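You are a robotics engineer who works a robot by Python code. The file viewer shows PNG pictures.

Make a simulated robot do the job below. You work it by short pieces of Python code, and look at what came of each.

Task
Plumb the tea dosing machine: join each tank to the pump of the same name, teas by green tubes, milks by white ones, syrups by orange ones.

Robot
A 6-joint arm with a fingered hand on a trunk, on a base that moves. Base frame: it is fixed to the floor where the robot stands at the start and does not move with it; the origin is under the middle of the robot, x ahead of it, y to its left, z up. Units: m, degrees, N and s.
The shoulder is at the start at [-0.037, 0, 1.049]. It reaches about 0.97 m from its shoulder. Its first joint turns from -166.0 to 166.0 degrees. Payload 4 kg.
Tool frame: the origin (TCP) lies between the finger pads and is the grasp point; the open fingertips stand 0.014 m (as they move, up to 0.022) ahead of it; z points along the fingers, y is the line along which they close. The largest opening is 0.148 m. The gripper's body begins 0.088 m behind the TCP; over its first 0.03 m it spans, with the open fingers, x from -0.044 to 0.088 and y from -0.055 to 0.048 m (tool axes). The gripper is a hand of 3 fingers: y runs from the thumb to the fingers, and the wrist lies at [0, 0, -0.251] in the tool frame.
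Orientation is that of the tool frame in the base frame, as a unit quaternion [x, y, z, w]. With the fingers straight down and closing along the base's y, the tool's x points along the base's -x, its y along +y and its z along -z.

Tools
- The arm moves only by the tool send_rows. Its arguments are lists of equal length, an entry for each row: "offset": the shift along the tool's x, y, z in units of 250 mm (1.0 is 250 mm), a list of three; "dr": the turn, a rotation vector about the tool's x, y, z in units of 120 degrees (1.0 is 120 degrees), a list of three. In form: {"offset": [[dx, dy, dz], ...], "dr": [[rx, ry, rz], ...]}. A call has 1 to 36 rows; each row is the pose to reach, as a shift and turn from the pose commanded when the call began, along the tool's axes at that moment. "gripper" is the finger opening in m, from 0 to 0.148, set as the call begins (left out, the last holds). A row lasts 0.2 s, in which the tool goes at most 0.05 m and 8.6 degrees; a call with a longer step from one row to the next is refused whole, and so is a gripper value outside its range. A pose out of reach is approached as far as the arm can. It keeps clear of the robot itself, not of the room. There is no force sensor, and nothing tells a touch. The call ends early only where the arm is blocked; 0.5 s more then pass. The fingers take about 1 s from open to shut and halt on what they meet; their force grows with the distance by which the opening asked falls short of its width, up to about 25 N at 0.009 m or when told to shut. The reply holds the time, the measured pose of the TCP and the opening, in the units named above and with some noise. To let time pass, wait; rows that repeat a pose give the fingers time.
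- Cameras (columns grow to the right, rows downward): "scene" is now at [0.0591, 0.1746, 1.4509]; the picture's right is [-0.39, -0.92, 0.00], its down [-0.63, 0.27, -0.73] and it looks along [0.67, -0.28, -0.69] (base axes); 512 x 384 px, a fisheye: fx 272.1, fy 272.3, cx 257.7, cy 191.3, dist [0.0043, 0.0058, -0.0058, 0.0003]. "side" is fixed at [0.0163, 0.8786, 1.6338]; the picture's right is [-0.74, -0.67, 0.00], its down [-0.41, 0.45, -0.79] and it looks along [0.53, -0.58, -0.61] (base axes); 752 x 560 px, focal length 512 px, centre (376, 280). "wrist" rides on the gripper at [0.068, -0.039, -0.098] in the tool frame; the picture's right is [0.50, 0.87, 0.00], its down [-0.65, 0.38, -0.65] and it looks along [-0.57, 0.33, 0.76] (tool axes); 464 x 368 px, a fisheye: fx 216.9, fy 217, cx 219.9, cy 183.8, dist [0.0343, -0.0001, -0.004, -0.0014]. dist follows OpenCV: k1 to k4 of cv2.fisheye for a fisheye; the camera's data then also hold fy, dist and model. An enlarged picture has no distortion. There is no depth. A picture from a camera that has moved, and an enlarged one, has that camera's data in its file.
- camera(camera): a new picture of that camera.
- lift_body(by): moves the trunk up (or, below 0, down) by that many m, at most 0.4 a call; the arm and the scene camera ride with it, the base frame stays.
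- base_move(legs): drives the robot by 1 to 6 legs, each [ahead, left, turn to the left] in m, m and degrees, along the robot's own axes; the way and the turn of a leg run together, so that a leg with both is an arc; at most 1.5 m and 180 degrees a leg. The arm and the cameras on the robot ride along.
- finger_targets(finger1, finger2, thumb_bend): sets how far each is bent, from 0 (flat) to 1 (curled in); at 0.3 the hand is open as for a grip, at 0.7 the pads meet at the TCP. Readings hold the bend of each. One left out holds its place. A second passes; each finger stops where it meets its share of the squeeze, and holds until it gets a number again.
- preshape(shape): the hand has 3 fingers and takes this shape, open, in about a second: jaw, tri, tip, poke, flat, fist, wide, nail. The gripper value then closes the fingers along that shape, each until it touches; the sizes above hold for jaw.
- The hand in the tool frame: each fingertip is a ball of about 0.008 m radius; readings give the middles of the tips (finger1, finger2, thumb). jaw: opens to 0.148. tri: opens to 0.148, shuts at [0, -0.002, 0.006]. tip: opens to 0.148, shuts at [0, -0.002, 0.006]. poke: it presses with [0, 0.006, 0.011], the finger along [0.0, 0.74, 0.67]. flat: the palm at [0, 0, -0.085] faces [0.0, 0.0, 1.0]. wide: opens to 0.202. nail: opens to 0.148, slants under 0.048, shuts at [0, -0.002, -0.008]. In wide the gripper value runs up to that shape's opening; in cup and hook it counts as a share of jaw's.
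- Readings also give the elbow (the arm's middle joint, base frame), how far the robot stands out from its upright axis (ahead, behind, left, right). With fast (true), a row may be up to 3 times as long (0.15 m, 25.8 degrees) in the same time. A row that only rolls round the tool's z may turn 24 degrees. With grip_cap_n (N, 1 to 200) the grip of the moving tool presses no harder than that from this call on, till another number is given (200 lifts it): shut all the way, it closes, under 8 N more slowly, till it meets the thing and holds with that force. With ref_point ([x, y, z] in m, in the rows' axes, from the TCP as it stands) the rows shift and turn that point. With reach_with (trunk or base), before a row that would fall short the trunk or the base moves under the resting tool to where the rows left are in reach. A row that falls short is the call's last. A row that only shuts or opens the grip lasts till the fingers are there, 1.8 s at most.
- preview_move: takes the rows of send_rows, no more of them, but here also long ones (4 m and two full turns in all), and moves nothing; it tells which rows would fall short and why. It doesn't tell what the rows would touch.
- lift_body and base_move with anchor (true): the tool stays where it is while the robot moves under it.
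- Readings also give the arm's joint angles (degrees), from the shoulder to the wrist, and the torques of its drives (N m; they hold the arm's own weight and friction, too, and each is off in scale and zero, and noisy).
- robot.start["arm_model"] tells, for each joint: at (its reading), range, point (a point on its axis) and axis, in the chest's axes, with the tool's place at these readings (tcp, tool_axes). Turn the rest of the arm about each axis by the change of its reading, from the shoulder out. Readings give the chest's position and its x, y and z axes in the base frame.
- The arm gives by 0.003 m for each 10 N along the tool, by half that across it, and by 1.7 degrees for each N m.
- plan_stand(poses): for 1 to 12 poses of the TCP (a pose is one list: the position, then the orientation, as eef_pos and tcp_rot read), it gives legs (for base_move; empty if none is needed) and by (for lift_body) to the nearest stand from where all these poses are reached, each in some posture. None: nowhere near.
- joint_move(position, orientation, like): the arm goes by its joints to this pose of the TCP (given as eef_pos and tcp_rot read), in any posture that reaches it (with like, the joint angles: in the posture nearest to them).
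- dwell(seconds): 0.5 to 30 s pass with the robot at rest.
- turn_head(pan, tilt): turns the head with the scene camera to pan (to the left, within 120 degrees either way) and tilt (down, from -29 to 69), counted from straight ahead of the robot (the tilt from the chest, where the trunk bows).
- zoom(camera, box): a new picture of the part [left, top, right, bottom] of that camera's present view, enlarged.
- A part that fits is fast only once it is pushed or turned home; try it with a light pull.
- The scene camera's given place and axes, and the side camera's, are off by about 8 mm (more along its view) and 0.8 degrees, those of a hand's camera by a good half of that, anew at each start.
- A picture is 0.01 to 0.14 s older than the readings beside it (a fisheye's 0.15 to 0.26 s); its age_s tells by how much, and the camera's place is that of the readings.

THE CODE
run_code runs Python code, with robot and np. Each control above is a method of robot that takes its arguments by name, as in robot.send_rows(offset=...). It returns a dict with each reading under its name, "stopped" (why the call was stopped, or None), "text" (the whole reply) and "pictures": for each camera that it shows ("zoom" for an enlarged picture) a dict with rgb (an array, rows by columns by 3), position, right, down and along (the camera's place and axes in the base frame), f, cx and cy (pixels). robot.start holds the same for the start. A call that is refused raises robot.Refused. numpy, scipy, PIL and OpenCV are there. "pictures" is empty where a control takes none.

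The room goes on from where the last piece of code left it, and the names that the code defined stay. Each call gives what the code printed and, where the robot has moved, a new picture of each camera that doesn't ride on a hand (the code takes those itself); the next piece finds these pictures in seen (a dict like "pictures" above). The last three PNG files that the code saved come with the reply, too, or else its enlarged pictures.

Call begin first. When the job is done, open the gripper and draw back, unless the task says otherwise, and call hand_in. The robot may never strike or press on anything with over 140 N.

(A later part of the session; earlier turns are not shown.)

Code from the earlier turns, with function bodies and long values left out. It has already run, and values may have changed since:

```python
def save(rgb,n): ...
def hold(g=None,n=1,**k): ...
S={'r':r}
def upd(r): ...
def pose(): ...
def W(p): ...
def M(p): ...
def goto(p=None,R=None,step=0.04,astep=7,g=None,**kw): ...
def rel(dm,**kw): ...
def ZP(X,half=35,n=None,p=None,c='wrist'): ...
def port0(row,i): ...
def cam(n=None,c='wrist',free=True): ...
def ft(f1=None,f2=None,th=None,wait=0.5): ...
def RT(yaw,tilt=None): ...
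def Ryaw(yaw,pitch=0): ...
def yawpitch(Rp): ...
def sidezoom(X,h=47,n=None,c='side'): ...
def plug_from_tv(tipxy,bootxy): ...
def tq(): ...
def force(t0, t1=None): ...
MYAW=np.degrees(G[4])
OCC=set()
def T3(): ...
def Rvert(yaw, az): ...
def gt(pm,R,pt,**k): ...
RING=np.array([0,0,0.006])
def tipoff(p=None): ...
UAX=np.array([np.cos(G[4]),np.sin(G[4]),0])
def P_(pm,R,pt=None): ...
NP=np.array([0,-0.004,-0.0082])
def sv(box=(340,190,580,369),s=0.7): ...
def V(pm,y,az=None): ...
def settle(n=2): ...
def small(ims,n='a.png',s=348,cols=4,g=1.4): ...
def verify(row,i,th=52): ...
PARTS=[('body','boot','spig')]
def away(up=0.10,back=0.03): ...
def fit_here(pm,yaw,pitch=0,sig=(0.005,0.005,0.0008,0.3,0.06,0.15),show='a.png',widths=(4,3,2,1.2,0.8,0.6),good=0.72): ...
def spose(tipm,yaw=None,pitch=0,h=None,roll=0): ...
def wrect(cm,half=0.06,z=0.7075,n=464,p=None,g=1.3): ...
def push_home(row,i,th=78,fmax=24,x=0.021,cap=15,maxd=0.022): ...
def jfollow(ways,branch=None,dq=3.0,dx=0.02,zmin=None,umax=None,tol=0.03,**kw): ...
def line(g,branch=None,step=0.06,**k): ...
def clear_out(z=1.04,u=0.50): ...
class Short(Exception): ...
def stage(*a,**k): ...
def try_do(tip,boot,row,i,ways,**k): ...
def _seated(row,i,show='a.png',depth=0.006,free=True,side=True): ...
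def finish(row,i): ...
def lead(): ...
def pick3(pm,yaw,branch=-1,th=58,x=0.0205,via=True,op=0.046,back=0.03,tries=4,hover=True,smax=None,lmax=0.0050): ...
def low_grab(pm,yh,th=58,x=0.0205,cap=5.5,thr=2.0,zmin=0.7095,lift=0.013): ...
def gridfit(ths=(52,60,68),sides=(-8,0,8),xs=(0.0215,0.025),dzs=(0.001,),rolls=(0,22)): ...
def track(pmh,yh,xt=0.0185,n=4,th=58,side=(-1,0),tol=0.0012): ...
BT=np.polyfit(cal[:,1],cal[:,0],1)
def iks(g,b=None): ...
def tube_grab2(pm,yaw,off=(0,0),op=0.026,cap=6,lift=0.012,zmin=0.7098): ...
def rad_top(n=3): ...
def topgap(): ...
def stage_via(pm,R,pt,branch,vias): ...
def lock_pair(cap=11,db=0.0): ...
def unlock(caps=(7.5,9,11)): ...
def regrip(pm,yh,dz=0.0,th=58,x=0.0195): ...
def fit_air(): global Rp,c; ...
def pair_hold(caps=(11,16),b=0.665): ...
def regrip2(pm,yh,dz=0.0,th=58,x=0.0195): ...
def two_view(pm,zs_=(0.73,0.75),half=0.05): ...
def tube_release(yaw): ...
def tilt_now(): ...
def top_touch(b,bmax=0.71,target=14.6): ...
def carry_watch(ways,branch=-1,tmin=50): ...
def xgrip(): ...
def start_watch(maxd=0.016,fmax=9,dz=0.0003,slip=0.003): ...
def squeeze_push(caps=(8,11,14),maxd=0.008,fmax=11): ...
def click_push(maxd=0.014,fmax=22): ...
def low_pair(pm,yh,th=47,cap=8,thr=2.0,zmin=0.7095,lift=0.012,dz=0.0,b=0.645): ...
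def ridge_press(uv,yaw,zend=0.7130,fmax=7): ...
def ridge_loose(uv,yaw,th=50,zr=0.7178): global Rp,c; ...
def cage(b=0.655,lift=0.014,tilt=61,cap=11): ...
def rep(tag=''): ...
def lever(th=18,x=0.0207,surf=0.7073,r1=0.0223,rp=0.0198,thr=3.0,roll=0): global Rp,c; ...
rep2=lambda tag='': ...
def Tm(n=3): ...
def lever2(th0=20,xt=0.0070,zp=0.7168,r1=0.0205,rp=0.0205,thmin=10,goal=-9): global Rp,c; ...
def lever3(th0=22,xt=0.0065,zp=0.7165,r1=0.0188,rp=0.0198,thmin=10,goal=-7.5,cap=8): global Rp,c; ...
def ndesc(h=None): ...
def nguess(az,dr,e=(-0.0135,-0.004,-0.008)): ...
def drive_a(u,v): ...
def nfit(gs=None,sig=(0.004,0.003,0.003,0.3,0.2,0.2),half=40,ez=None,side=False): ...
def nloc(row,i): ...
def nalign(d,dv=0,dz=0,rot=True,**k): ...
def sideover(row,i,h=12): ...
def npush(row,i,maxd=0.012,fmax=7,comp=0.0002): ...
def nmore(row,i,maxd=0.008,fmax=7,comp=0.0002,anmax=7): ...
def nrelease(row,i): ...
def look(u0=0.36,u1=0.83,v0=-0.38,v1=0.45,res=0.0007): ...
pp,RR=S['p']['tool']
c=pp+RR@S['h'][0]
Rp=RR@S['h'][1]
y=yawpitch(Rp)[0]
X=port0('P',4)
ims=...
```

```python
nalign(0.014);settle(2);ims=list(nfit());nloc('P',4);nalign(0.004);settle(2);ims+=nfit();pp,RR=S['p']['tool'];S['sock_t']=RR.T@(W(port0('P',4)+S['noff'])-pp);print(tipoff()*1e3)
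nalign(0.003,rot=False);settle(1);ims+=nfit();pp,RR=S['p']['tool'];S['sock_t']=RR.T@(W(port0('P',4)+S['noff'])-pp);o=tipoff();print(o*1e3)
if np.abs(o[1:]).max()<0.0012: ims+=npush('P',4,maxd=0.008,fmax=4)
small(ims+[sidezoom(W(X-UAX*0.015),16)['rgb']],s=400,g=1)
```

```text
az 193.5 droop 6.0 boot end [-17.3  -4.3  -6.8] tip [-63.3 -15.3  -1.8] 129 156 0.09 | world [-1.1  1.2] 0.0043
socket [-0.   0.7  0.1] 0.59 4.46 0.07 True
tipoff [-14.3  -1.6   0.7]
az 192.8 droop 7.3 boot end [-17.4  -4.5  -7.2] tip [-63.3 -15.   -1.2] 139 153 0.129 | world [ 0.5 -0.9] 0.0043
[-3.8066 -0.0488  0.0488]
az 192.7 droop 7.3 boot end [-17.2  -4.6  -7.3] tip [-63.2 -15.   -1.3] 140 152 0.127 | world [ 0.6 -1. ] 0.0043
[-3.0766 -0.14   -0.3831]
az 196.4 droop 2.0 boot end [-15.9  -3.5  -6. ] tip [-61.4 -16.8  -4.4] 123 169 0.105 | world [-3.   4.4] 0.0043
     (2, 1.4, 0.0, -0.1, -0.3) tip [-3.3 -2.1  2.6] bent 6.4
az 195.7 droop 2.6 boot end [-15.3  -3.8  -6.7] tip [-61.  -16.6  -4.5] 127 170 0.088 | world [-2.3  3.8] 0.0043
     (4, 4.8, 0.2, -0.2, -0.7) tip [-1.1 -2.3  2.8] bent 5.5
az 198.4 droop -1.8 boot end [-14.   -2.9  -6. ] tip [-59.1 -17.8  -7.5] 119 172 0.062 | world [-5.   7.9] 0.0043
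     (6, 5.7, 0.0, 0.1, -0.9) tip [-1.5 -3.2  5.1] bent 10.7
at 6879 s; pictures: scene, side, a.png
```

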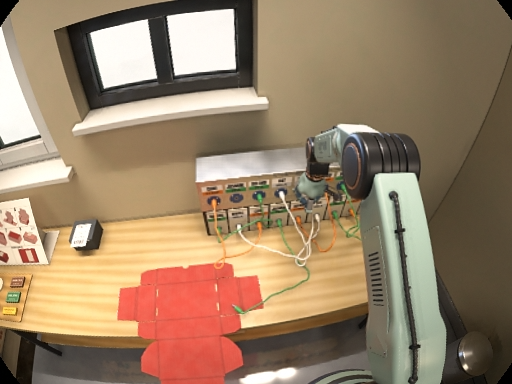

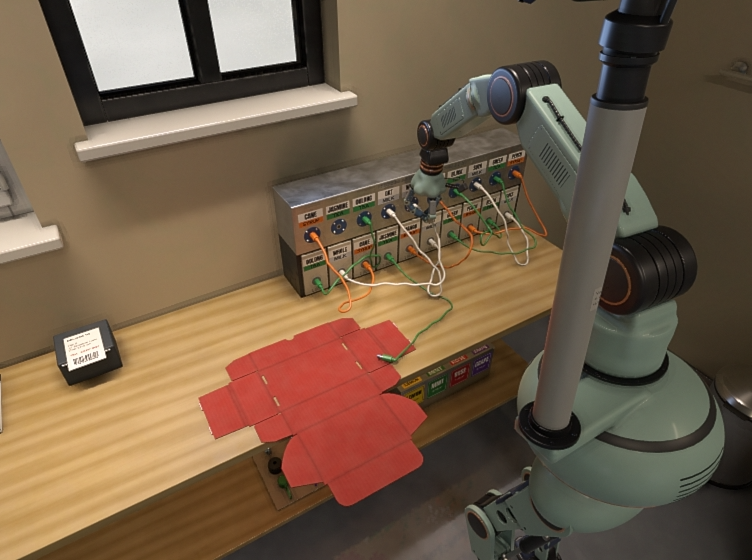

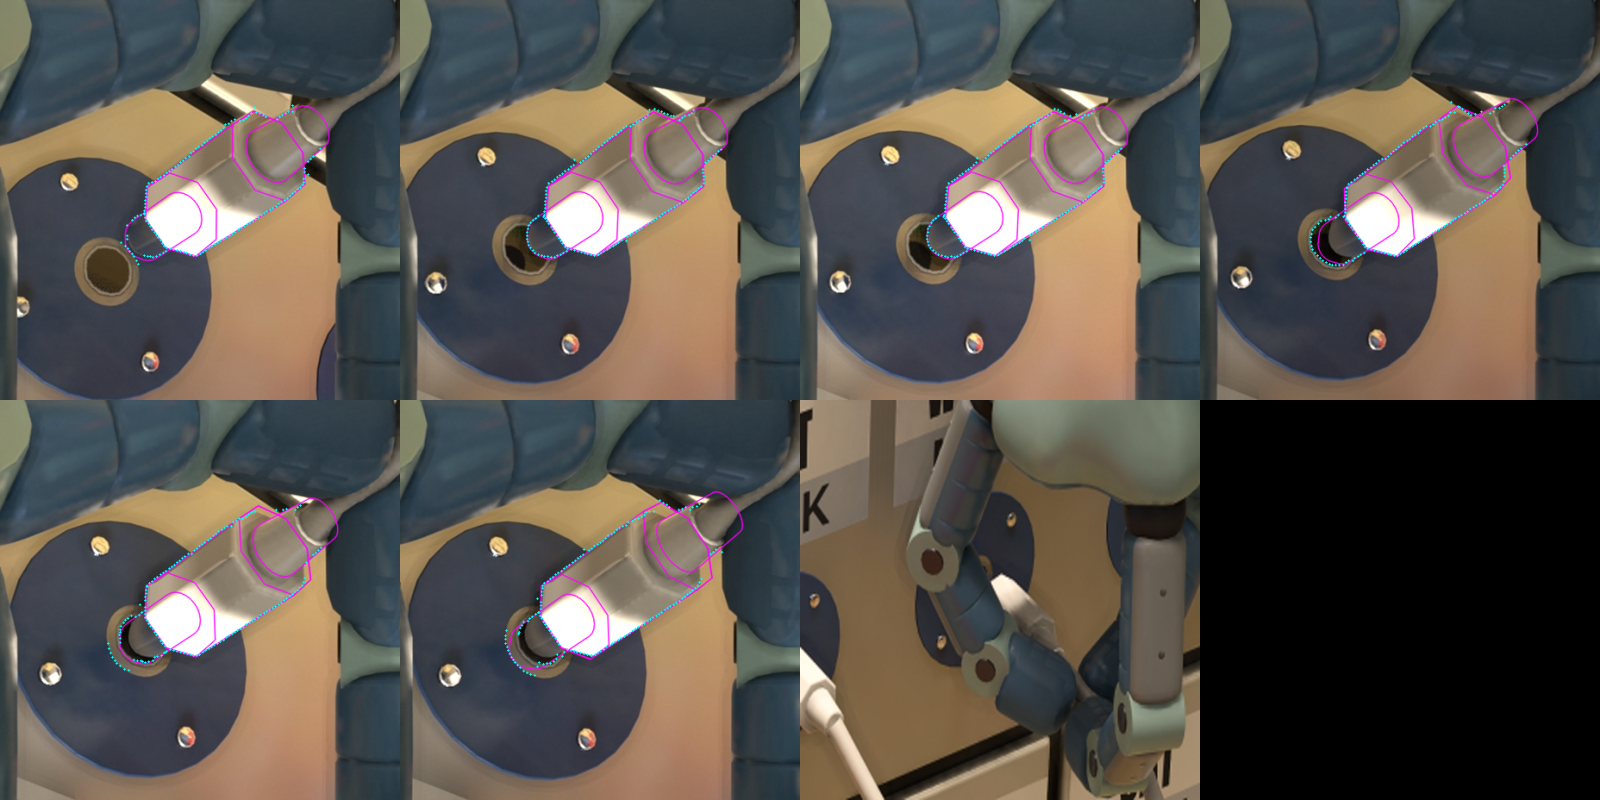

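```python
S['h']=nguess(192.7,7.3,e=(-0.0172,-0.0046,-0.0073));S['ez']=-0.0072
PARTS[0]=('body','boot');nfit(sig=(0.002,0.0015,0.0015,0.3,0.1,0.1));PARTS[0]=('body','boot','spig')
ims=nmore('P',4,maxd=0.008,fmax=5,anmax=9);small(ims+[sidezoom(W(X-UAX*0.015),16)['rgb']],s=400,g=1)
```

```text
az 193.1 droop 6.6 boot end [-16.7  -4.7  -7.5] tip [-62.6 -15.4  -2.1] 116 130 0.116 | world [ 0.3 -0.5] 0.0043
az 194.0 droop 6.1 boot end [-16.4  -4.6  -7.6] tip [-62.2 -16.1  -2.5] 118 131 0.114 | world [-0.7  0. ] 0.0043
     (8, 7.9, -1.2, -0.1, -0.5) tip [ 4.  -0.5  0.5] bent 1.1
az 193.8 droop 6.2 boot end [-16.   -4.4  -7.6] tip [-61.9 -15.6  -2.5] 113 130 0.117 | world [-0.4 -0. ] 0.0043
     (10, 8.9, -2.9, -0.2, -0.6) tip [ 4.8 -0.9  0.7] bent 0.8
az 198.3 droop 0.5 boot end [-17.8  -4.6  -7.2] tip [-62.9 -19.6  -6.8] 96 141 0.086 | world [-5.   5.6] 0.0042
     (12, 11.6, -2.9, -0.2, -0.7) tip [ 8.6 -4.1  5.2] bent 8.0
az 198.4 droop -0.2 boot end [-16.9  -4.2  -7.1] tip [-62.  -19.2  -7.2] 98 141 0.088 | world [-5.   6.3] 0.0042
     (14, 12.0, -4.2, -0.1, -0.6) tip [ 9.1 -4.1  5.6] bent 8.6
at 6883 s; pictures: scene, side, a.png
```

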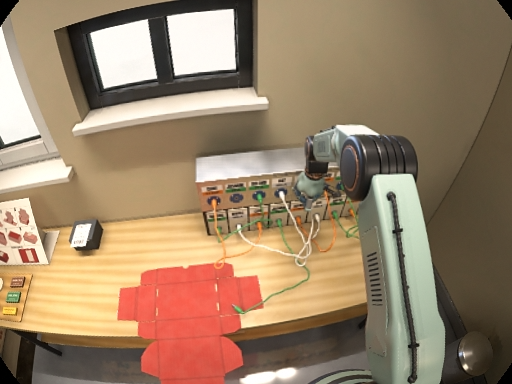

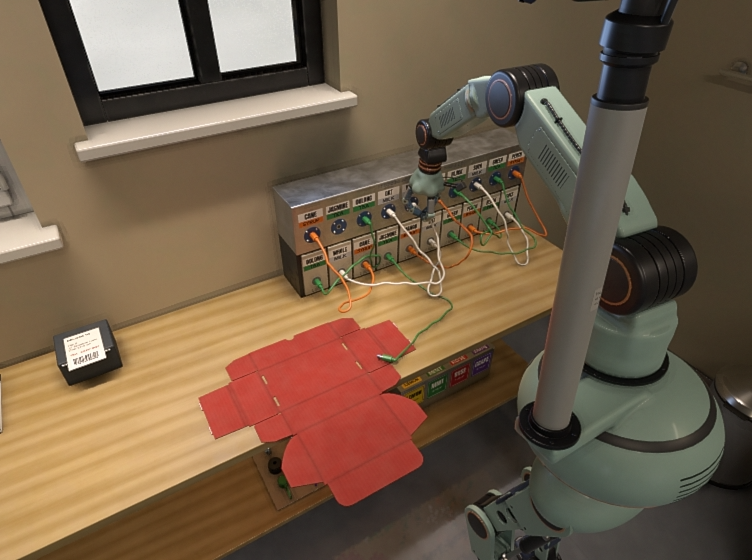

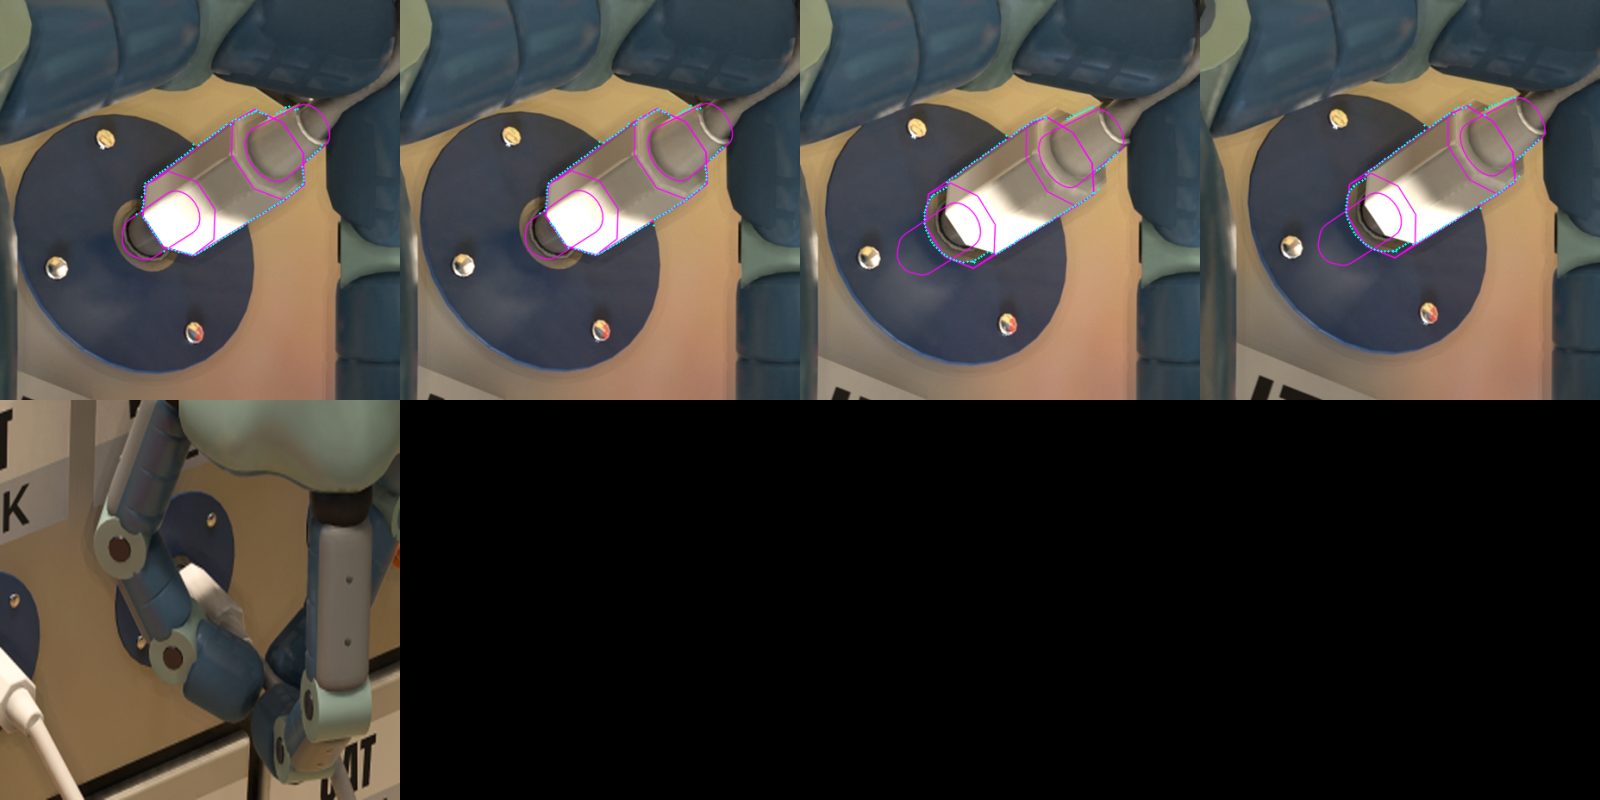

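```python
def nrelease(row,i,wmax=0.046):
    ims=[];X=W(port0(row,i));F=force(S['t0']);rel(UAX*max(-0.004,F[0]*0.00035),step=0.003);upd(hold(n=1))
    for w,d in[(0.013,0.006),(0.027,0.008),(wmax,0.003)]:
        upd(hold(w,n=3));rel(-UAX*d,step=0.004);upd(hold(n=1));print(w,force(S['t0']).round(1))
    ims.append(ZP(X-W(UAX)*0.04,80)['rgb'])
    for k in range(2): rel((-0.004,0,0.014),step=0.005);upd(hold(n=1));print(force(S['t0']).round(1))
    ims.append(ZP(X-W(UAX)*0.04,80)['rgb']);ims.append(sidezoom(X-W(UAX)*0.04,30)['rgb']);return ims
small(nrelease('P',4,0.038),s=464,g=1.1)
for th in (52,65,78): print(iks(P_(X-UAX*0.03,RT(0,th),RING)))
print(iks(P_((0.58,0.091,1.04),RT(0,52),RING)),iks(P_((0.62,0.091,1.06),RT(0,52),RING)),iks(P_(X+[-0.07,0,0.05],RT(0,52),RING)))
```

```text
0.013 [-0.2 -0.3 -0.5]
0.027 [-0.3 -0.3  0.3]
0.038 [-0.2 -0.3  0.2]
[-0.3 -0.4  0.8]
[-0.5 -0.   1.1]
[[9, 46, 0, 105, -16, -29, 69]]
[[10, 51, 0, 109, -12, -51, 64]]
[[10, 59, 0, 108, -10, -70, 62]]
[[15, 12, 0, 143, 156, 33, -108], [15, 12, 0, 143, -24, -33, 72]] [[14, 12, 0, 136, 154, 27, -104], [14, 12, 0, 136, -26, -27, 76]] [[10, 37, 0, 115, -17, -30, 69]]
at 6892 s; pictures: scene, side, a.png
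```

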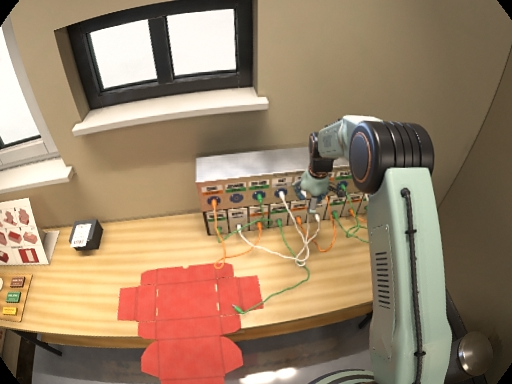

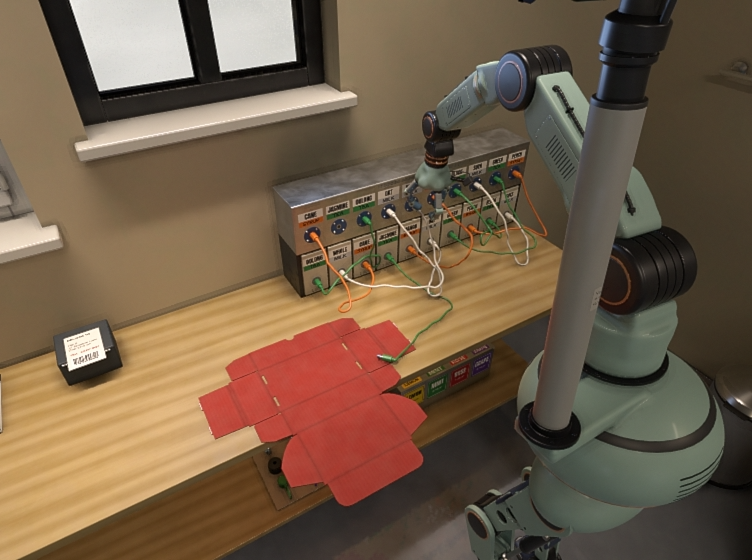

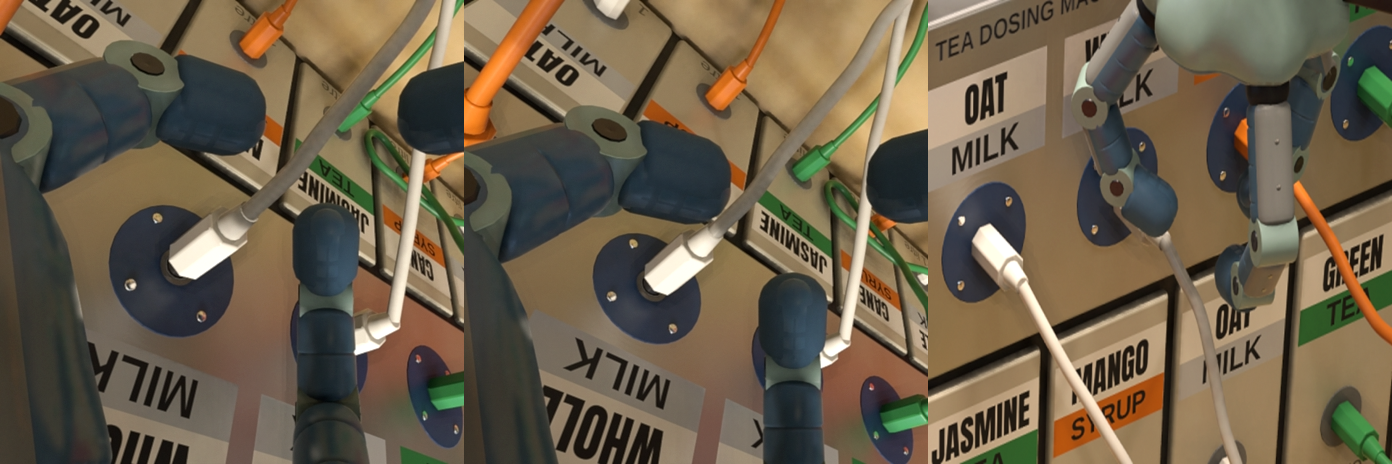

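```python
rel((-0.02,0,0.05),step=0.015);clear_out();upd(robot.preshape(shape='jaw'));upd(hold(0.042,n=1))
stage(X,RT(MYAW,52),RING,-1);line(P_(X+[-0.07,0,0.05],RT(MYAW,52),RING),-1);settle(1)
c,Rq=verify('P',4);small(S['ims']+[sidezoom(W(X)-W(UAX)*0.08,50)['rgb'],cam()['rgb']],s=464,g=1.1)
```

```text
body front to face 0.1 mm v,z [0.4 0.3] [-3.8 -1.5] {'x': [2.9, 1.3, 0.7, -9.0, 1.8, -3.4], 'inl': 82, 'n': 123, 'mad': 0.151}
at 6912 s; pictures: scene, side, a.png
```

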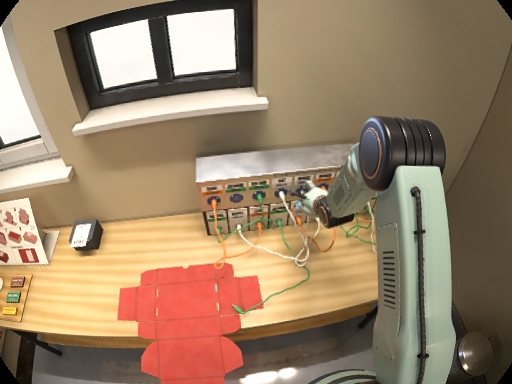

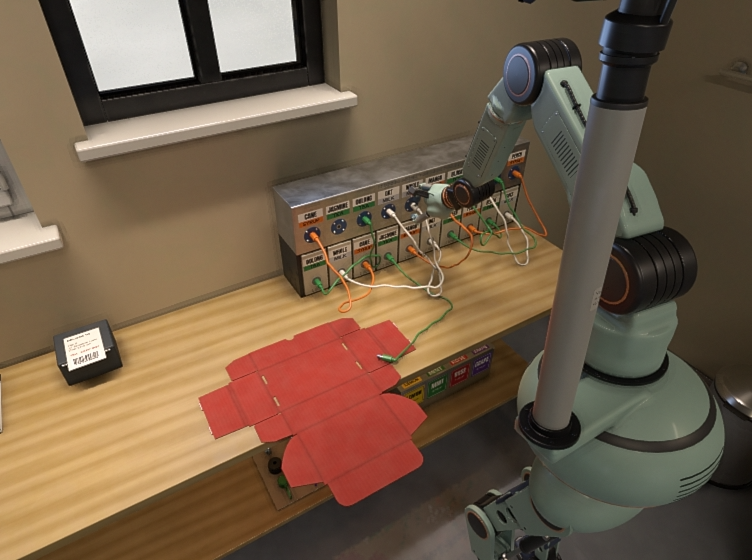

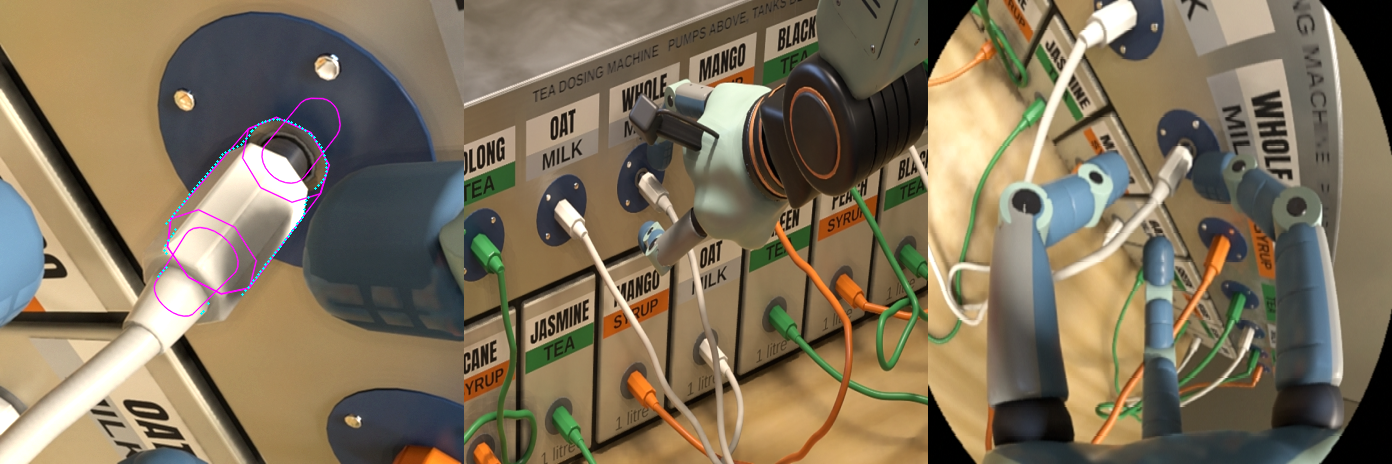

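```python
S['tp']=(W(X-UAX*0.0057),Ryaw(MYAW));ims=push_home('P',4,th=74);c,Rq=verify('P',4);ims+=S['ims'];ims.append(ZP(W(X-UAX*0.015),30)['rgb'])
small(ims,s=400,g=1.0)
```

```text
[1.9 0.6 1.3] [[-6.5, -11.3, 6.7], [-6.3, 10.6, 5.2], [12.6, 0.9, 5.9]]
click True [(0, 0.9, 1.8, 0.5, 1.3), (2, 0.4, -2.1, 0.8, -0.4), (4, 0.8, -5.2, 1.2, -0.2), (6, 1.6, -7.8, 0.7, -0.1), (8, 3.8, -9.4, 0.9, -0.1), (10, 4.4, -13.5, 0.7, 0.6), (12, 7.0, -10.5, 1.1, 0.7), (14, 7.6, -12.5, 0.9, 0.5), (16, 8.0, -18.9, 1.5, 3.4)] [[-6.7, -11.2, 4.8], [-6.3, 10.6, 5.2], [11.6, 0.3, 4.8]]
body front to face 0.2 mm v,z [0.5 0.7] [-0.8 -1.5] {'x': [2.8, 0.6, 1.1, -11.6, 1.5, -0.4], 'inl': 98, 'n': 109, 'mad': 0.073}
at 6932 s; pictures: scene, side, a.png
```

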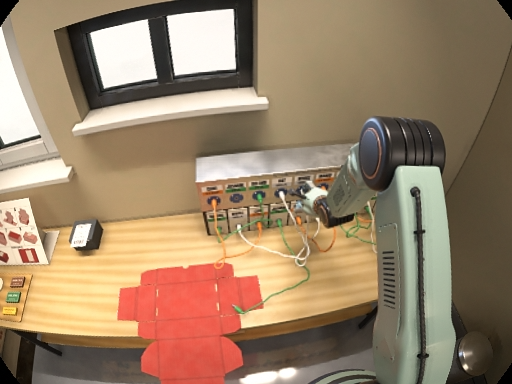

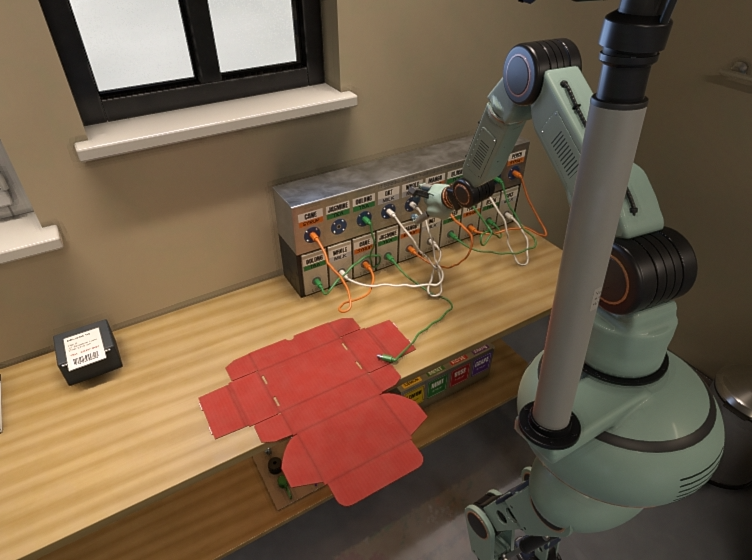

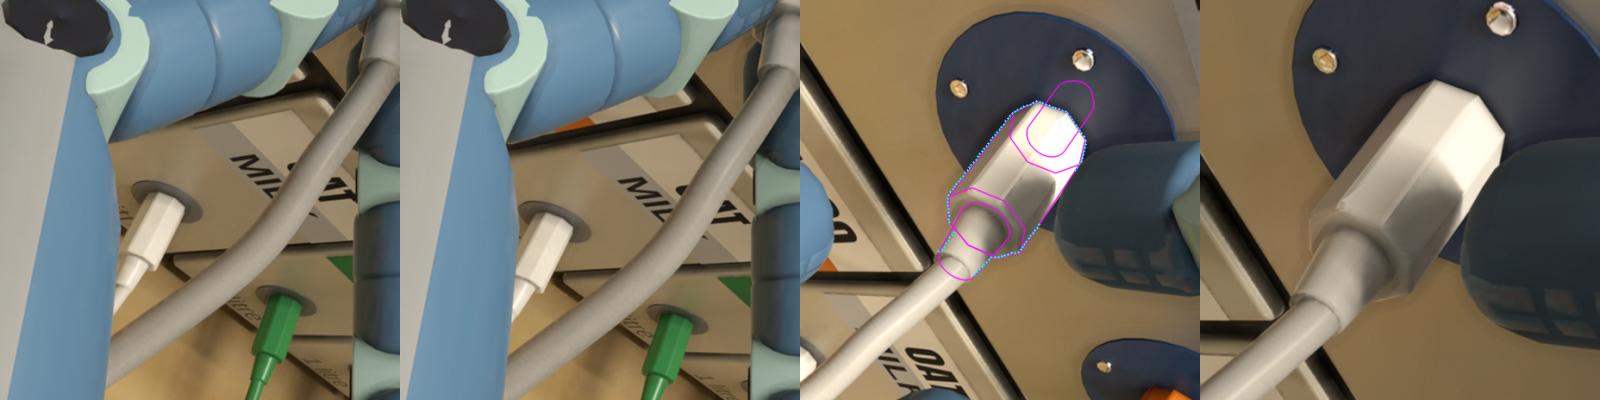

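```python
OCC.add(('P',4));away(0.10,0.06);jfollow([P_((0.62,0.09,1.08),RT(0,35),RING)],None,dq=3.5,dx=0.025)
look(0.40,0.83,-0.10,0.58,res=0.0006)
sd=sidezoom(W((0.66,0.26,0.78)),75);save(sd['rgb'],'b.png')
```

```text
at 6942 s; pictures: scene, side, a.png, b.png
```

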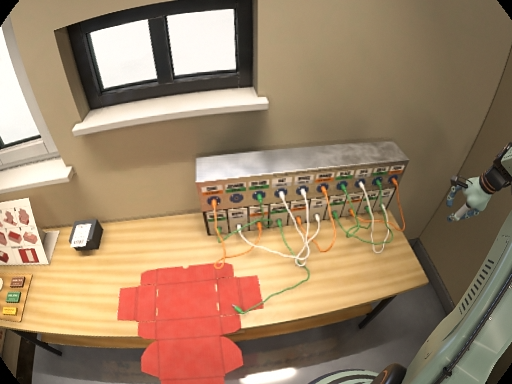

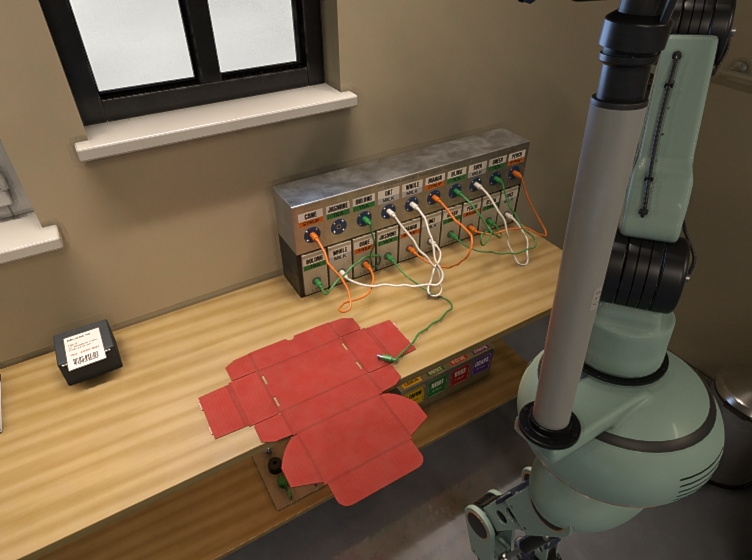

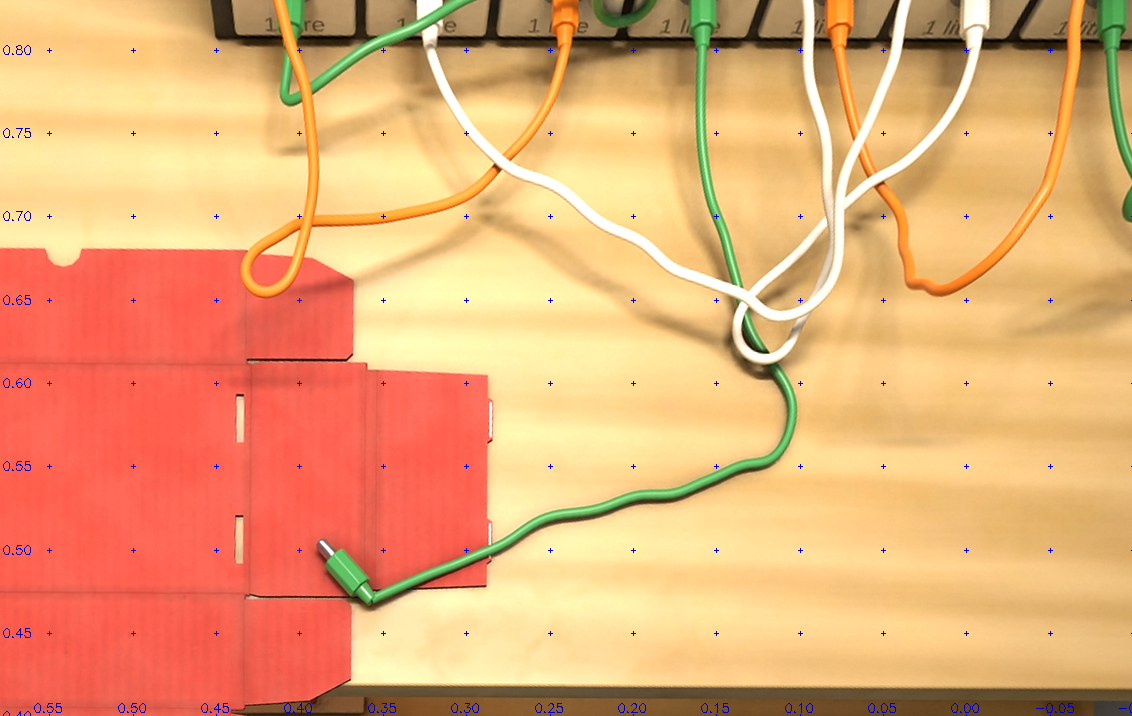

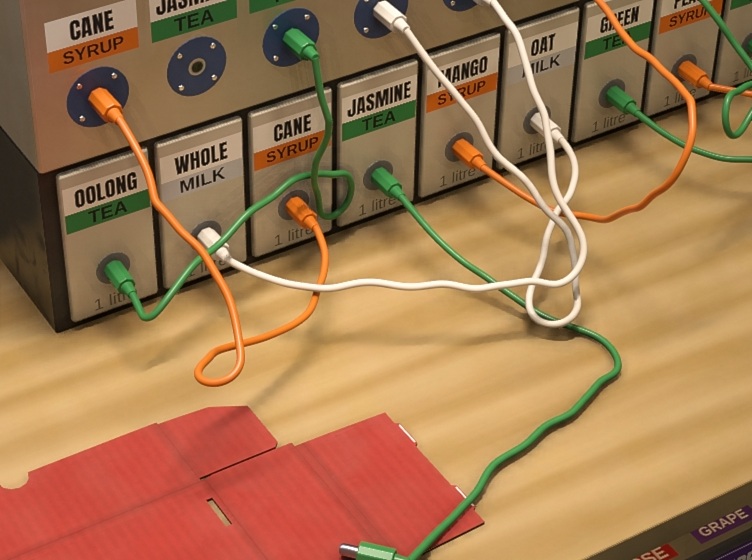

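```python
pm,yaw=plug_from_tv((321,541),(371,600));pm[2]=0.7143;print(pm,yaw)
NP0=NP.copy();NP=np.array([0.0035,0.002,-0.0082]);S['az']=120
print(iks(V((0.48,0.353,0.715),74)),iks(V((0.48,0.353,0.715),105)),iks(V((0.75,0.325,0.905),0)))
upd(robot.preshape(shape='nail'));upd(hold(0.046,n=1));stage(np.array([0.48,0.35,0.71]),Rvert(74,120),NP,1)
jfollow([V((0.48,0.35,0.90),74),V((0.48,0.352,0.765),74)],1,dq=3,dx=0.022);settle(2)
fit_here(pm,yaw,show=None);c,Rp=S['tp'];J=M(c-0.0337*Rp[:,0]);print(J)
small(S['ims']+[wrect(J,0.06,0.7135,p=cam()),cam()['rgb']],s=464,g=1)
```

```text
[0.4843 0.3695 0.7143] 40.27986306895639
[[-24, 59, 0, 109, -15, 8, -65]] [[-25, 59, 0, 109, -15, 8, -96]] [[-13, 60, 0, 54, -1, 61, -16]]
plug [0.4821 0.3696 0.7156] [42.1 -2. ] {'x': [-1.6, 1.9, 0.6, -4.4, 2.5, 1.1], 'inl': 114, 'n': 136, 'mad': 0.097}
[0.4675 0.3564 0.7163]
at 6957 s; pictures: scene, side, a.png
```

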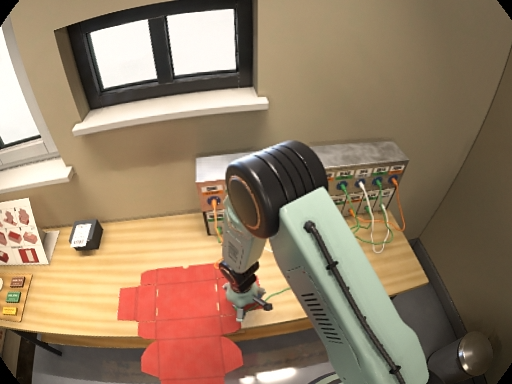

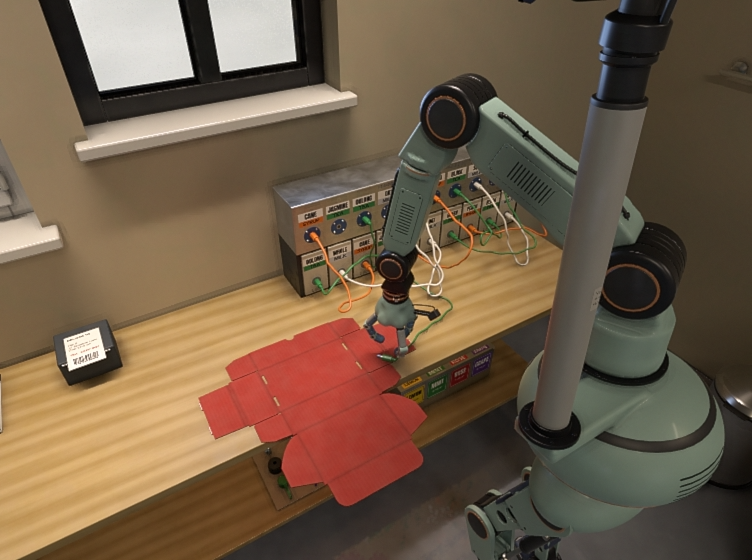

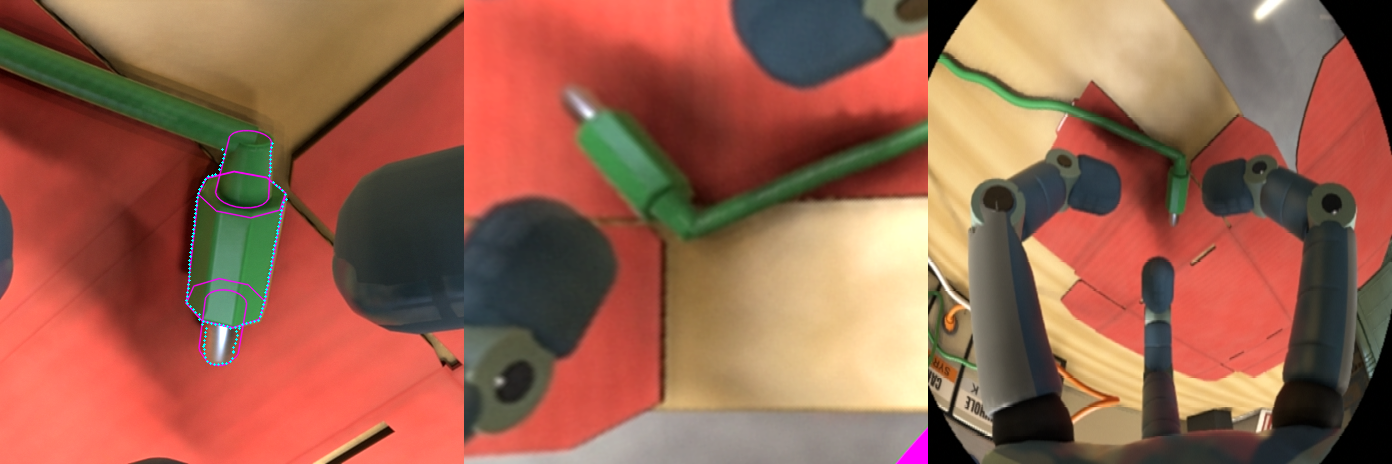

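```python
J=np.array([0.4683,0.3568,0.714]);y=75;d=M(Ryaw(y)[:,0]);l=M(Ryaw(y)[:,1]);pm=J-0.002*d-0.0135*l
upd(hold(0.045,n=1,grip_cap_n=6));pm[2]=0.735;goto(*V(pm,y),step=0.008);settle(1);t0=tq();log=[]
for z in [0.731,0.728,0.725,0.722,0.7195,0.718,0.717,0.7162,0.7155]:
    pm[2]=z;goto(*V(pm,y));upd(hold(n=1));F=force(t0);log.append((z,round(float(F[2]),1)))
    if F[2]>1.4: break
print(log);ims=[ZP(pose()[0],70)['rgb']]
if pm[2]<0.7185:
    if F[2]>1.4: rel((0,0,0.0007))
    for w in (0.032,0.02,0.0):
        upd(hold(w,n=3));upd(hold(n=1));ims.append(ZP(pose()[0],70)['rgb']);print(w,S['r']['width'],force(t0).round(1))
small(ims,s=400,g=1.2)
```

```text
[(0.731, 0.6), (0.728, -0.2), (0.725, -0.6), (0.722, -0.1), (0.7195, 0.7), (0.718, 1.4), (0.717, 2.0)]
0.032 0.026 [ 0.5 -0.8  0. ]
0.02 0.016 [ 0.2 -0.2  0.1]
0.0 0.0085 [ 0.5 -0.4  0.6]
at 6971 s; pictures: scene, side, a.png
```

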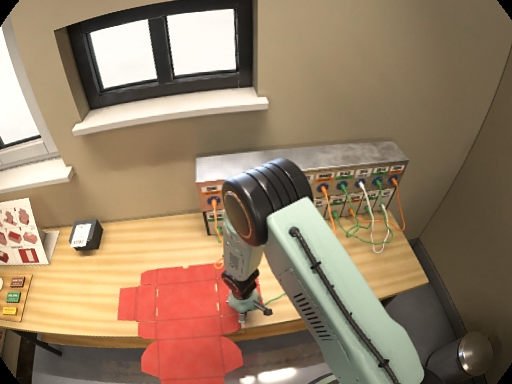

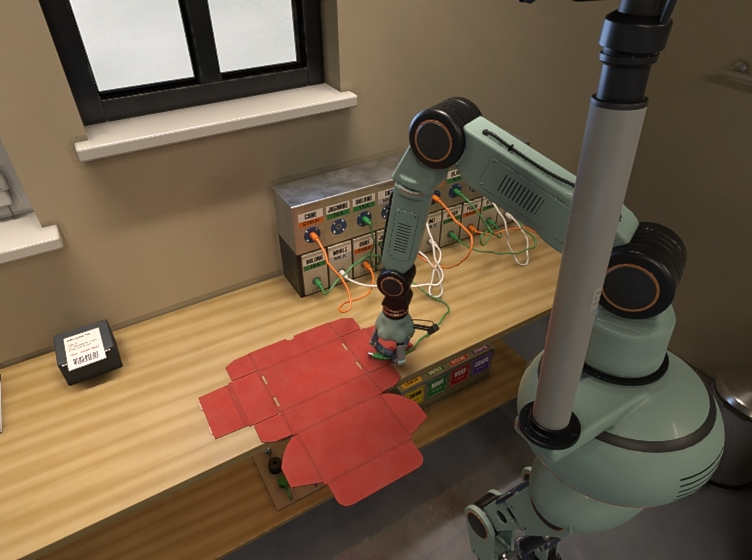

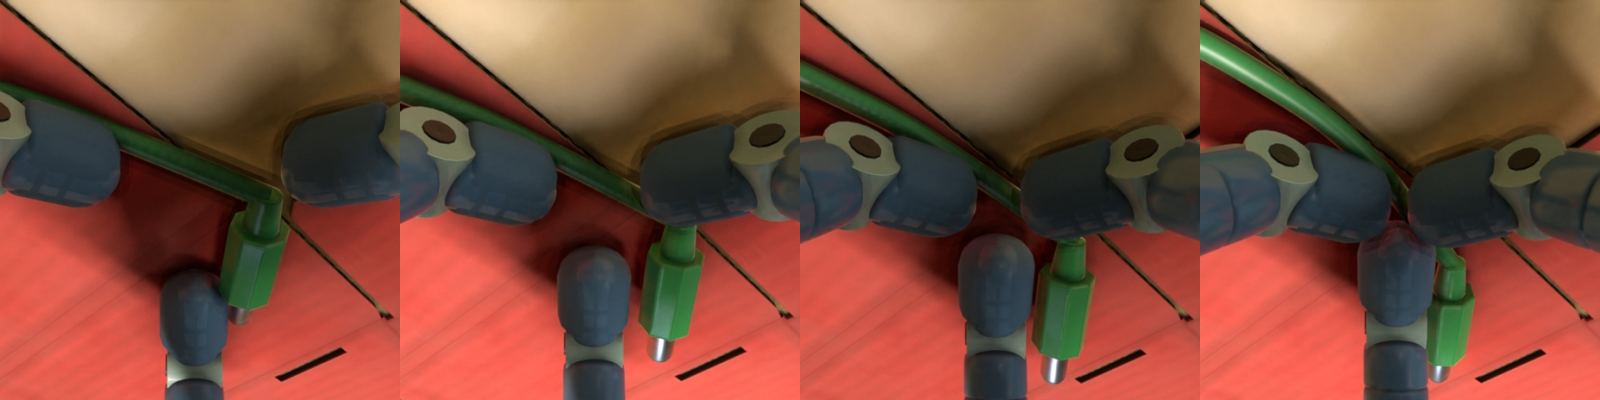

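```python
rel((0,0,0.012),step=0.004);settle(1);print(T3(),S['r']['width'])
ims=list(nfit([nguess(a,dr,e=(-0.001,0.018,-0.005)) for a in(135,150) for dr in (0,20)],ez=-0.005,half=46));ims+=[ZP(pose()[0],70)['rgb'],sidezoom(pose()[0],24)['rgb']];small(ims,s=464,g=1.3)
```

```text
[[-4.6, -7.7, -10.7], [-5.0, 9.6, -8.9], [10.8, -0.5, -9.0]] 0.0082
az 147.5 droop 18.6 boot end [-7.3 20.6 -5.1] tip [-45.2  44.8  10. ] 37 36 0.032 | world [ 47.5 -18.6] 0.0082
at 6972 s; pictures: scene, side, a.png
```

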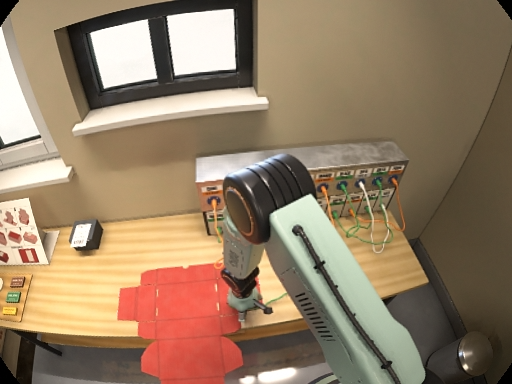

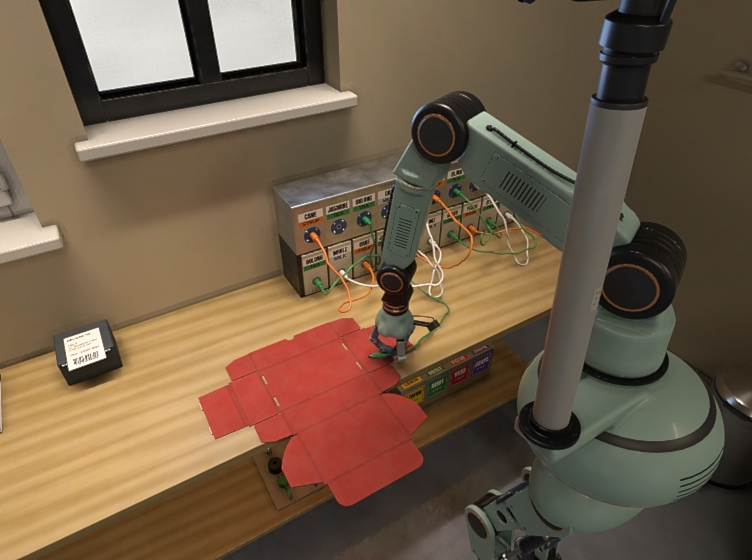

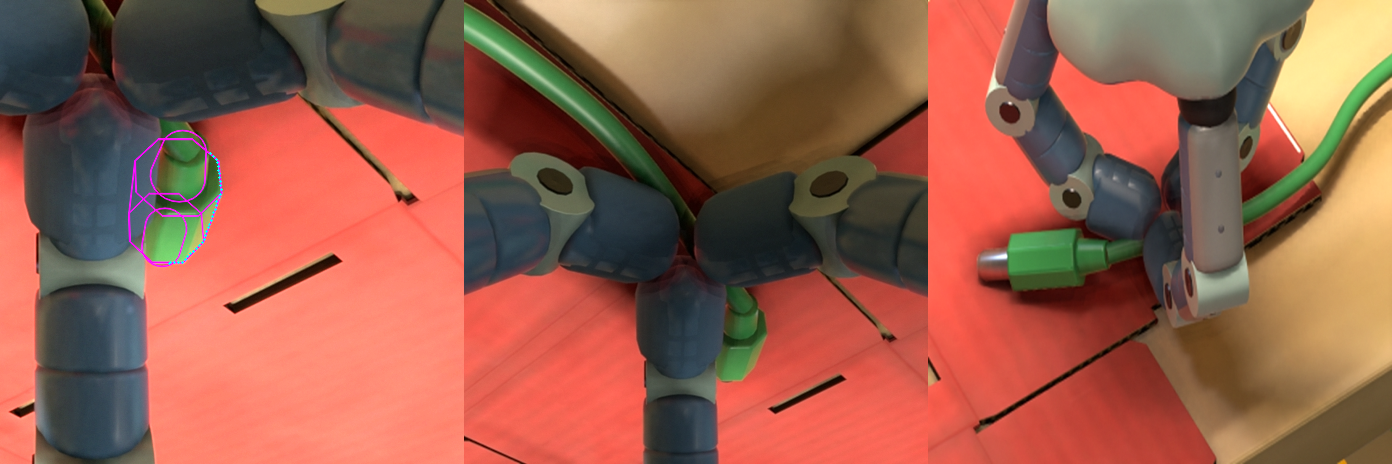

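```python
rel((0,0,-0.011),step=0.003);upd(hold(0.02,n=3));upd(hold(0.04,n=3));rel((0,0,0.03),step=0.008);goto(*V((0.485,0.365,0.762),74),step=0.008);settle(2)
fit_here((0.503,0.389,0.7143),55,show=None);c,Rp=S['tp'];J=M(c-0.0337*Rp[:,0]);print(J)
small(S['ims']+[wrect(J,0.06,0.7135,p=cam()),wrect(J,0.06,0.7135,p=sidezoom(W(J),40))],s=464,g=1)
```

```text
plug [0.4903 0.3786 0.7159] [37.  -6.3] {'x': [-1.8, 4.7, -0.2, 23.7, -4.7, -18.6], 'inl': 47, 'n': 141, 'mad': 0.278}
[0.4746 0.3668 0.718 ]
at 6979 s; pictures: scene, side, a.png
```

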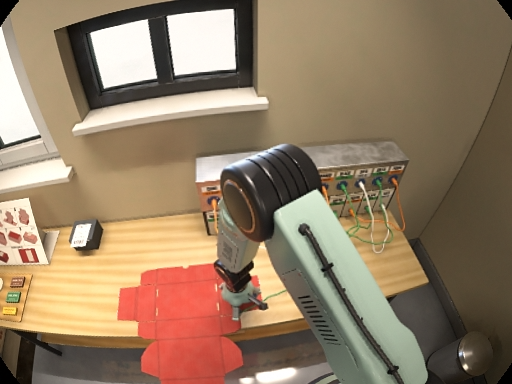

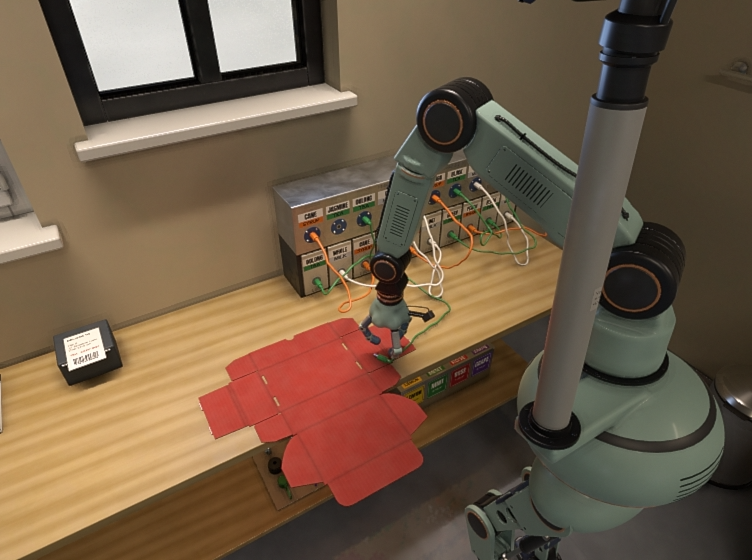

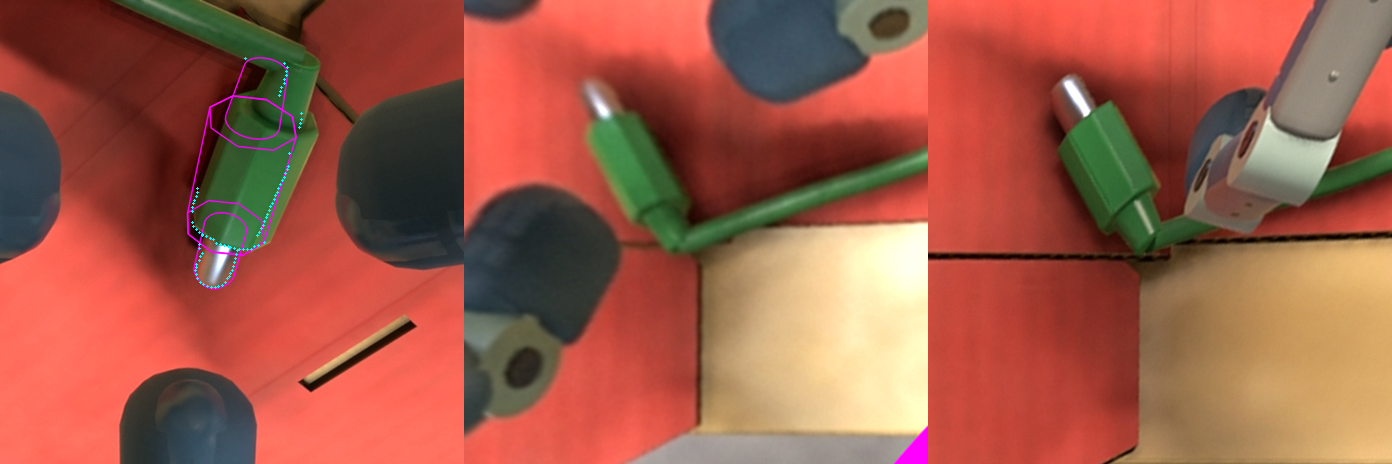

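```python
fit_here((0.4875,0.381,0.7143),30,show=None);c,Rp=S['tp'];J=M(c-0.0337*Rp[:,0]);yp=yawpitch(Rp)[0];print(J,yp);ims=list(S['ims'])
rel((0,0,0.015),step=0.008);upd(robot.preshape(shape='jaw'));upd(hold(0.04,n=2,grip_cap_n=10))
bb=lambda r:float(np.polyval(BT,r))
ft(f1=bb(0.040),f2=bb(0.017),th=bb(0.0145),wait=0);T=Tm(4);print((T*1e3).round(1))
yc=yp-56;y=yc+90;R=Rvert(y,120);pm=J+0.0228*M(Ryaw(yc)[:,0]);pm[2]=0.74;gt(pm,R,RING,step=0.008,astep=4);pm[2]=0.7315;gt(pm,R,RING,step=0.004);settle(1)
pp,RR=pose()
for t in T: q=M(pp+RR@t)-J;print((q*1e3).round(1),'from plug axis %.1f along %.1f'%(q@M(Ryaw(yp)[:,1])*1e3,q@M(Ryaw(yp)[:,0])*1e3),'from tube %.1f'%(q@M(Ryaw(112)[:,1])*1e3))
small(ims+[ZP(pose()[0],70)['rgb'],sidezoom(pose()[0],24)['rgb']],s=464,g=1.2)
```

```text
plug [0.4877 0.3797 0.7154] [30.  -2.1] {'x': [-0.5, -1.2, 1.1, -2.2, 2.1, 0.0], 'inl': 124, 'n': 143, 'mad': 0.095}
[0.4706 0.3699 0.7161] 29.987504345576188
[[ 33.9  19.9   6.4]
 [-14.8   8.7   6.3]
 [  0.5 -14.6   6.1]]
[-14.4   6.   13. ] from plug axis 12.4 along -9.5 from tube 11.1
[35.  -1.5 13.2] from plug axis -18.8 along 29.6 from tube -31.9
[ 21.5 -25.9  13.4] from plug axis -33.2 along 5.7 from tube -10.2
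at 6988 s; pictures: scene, side, a.png
```

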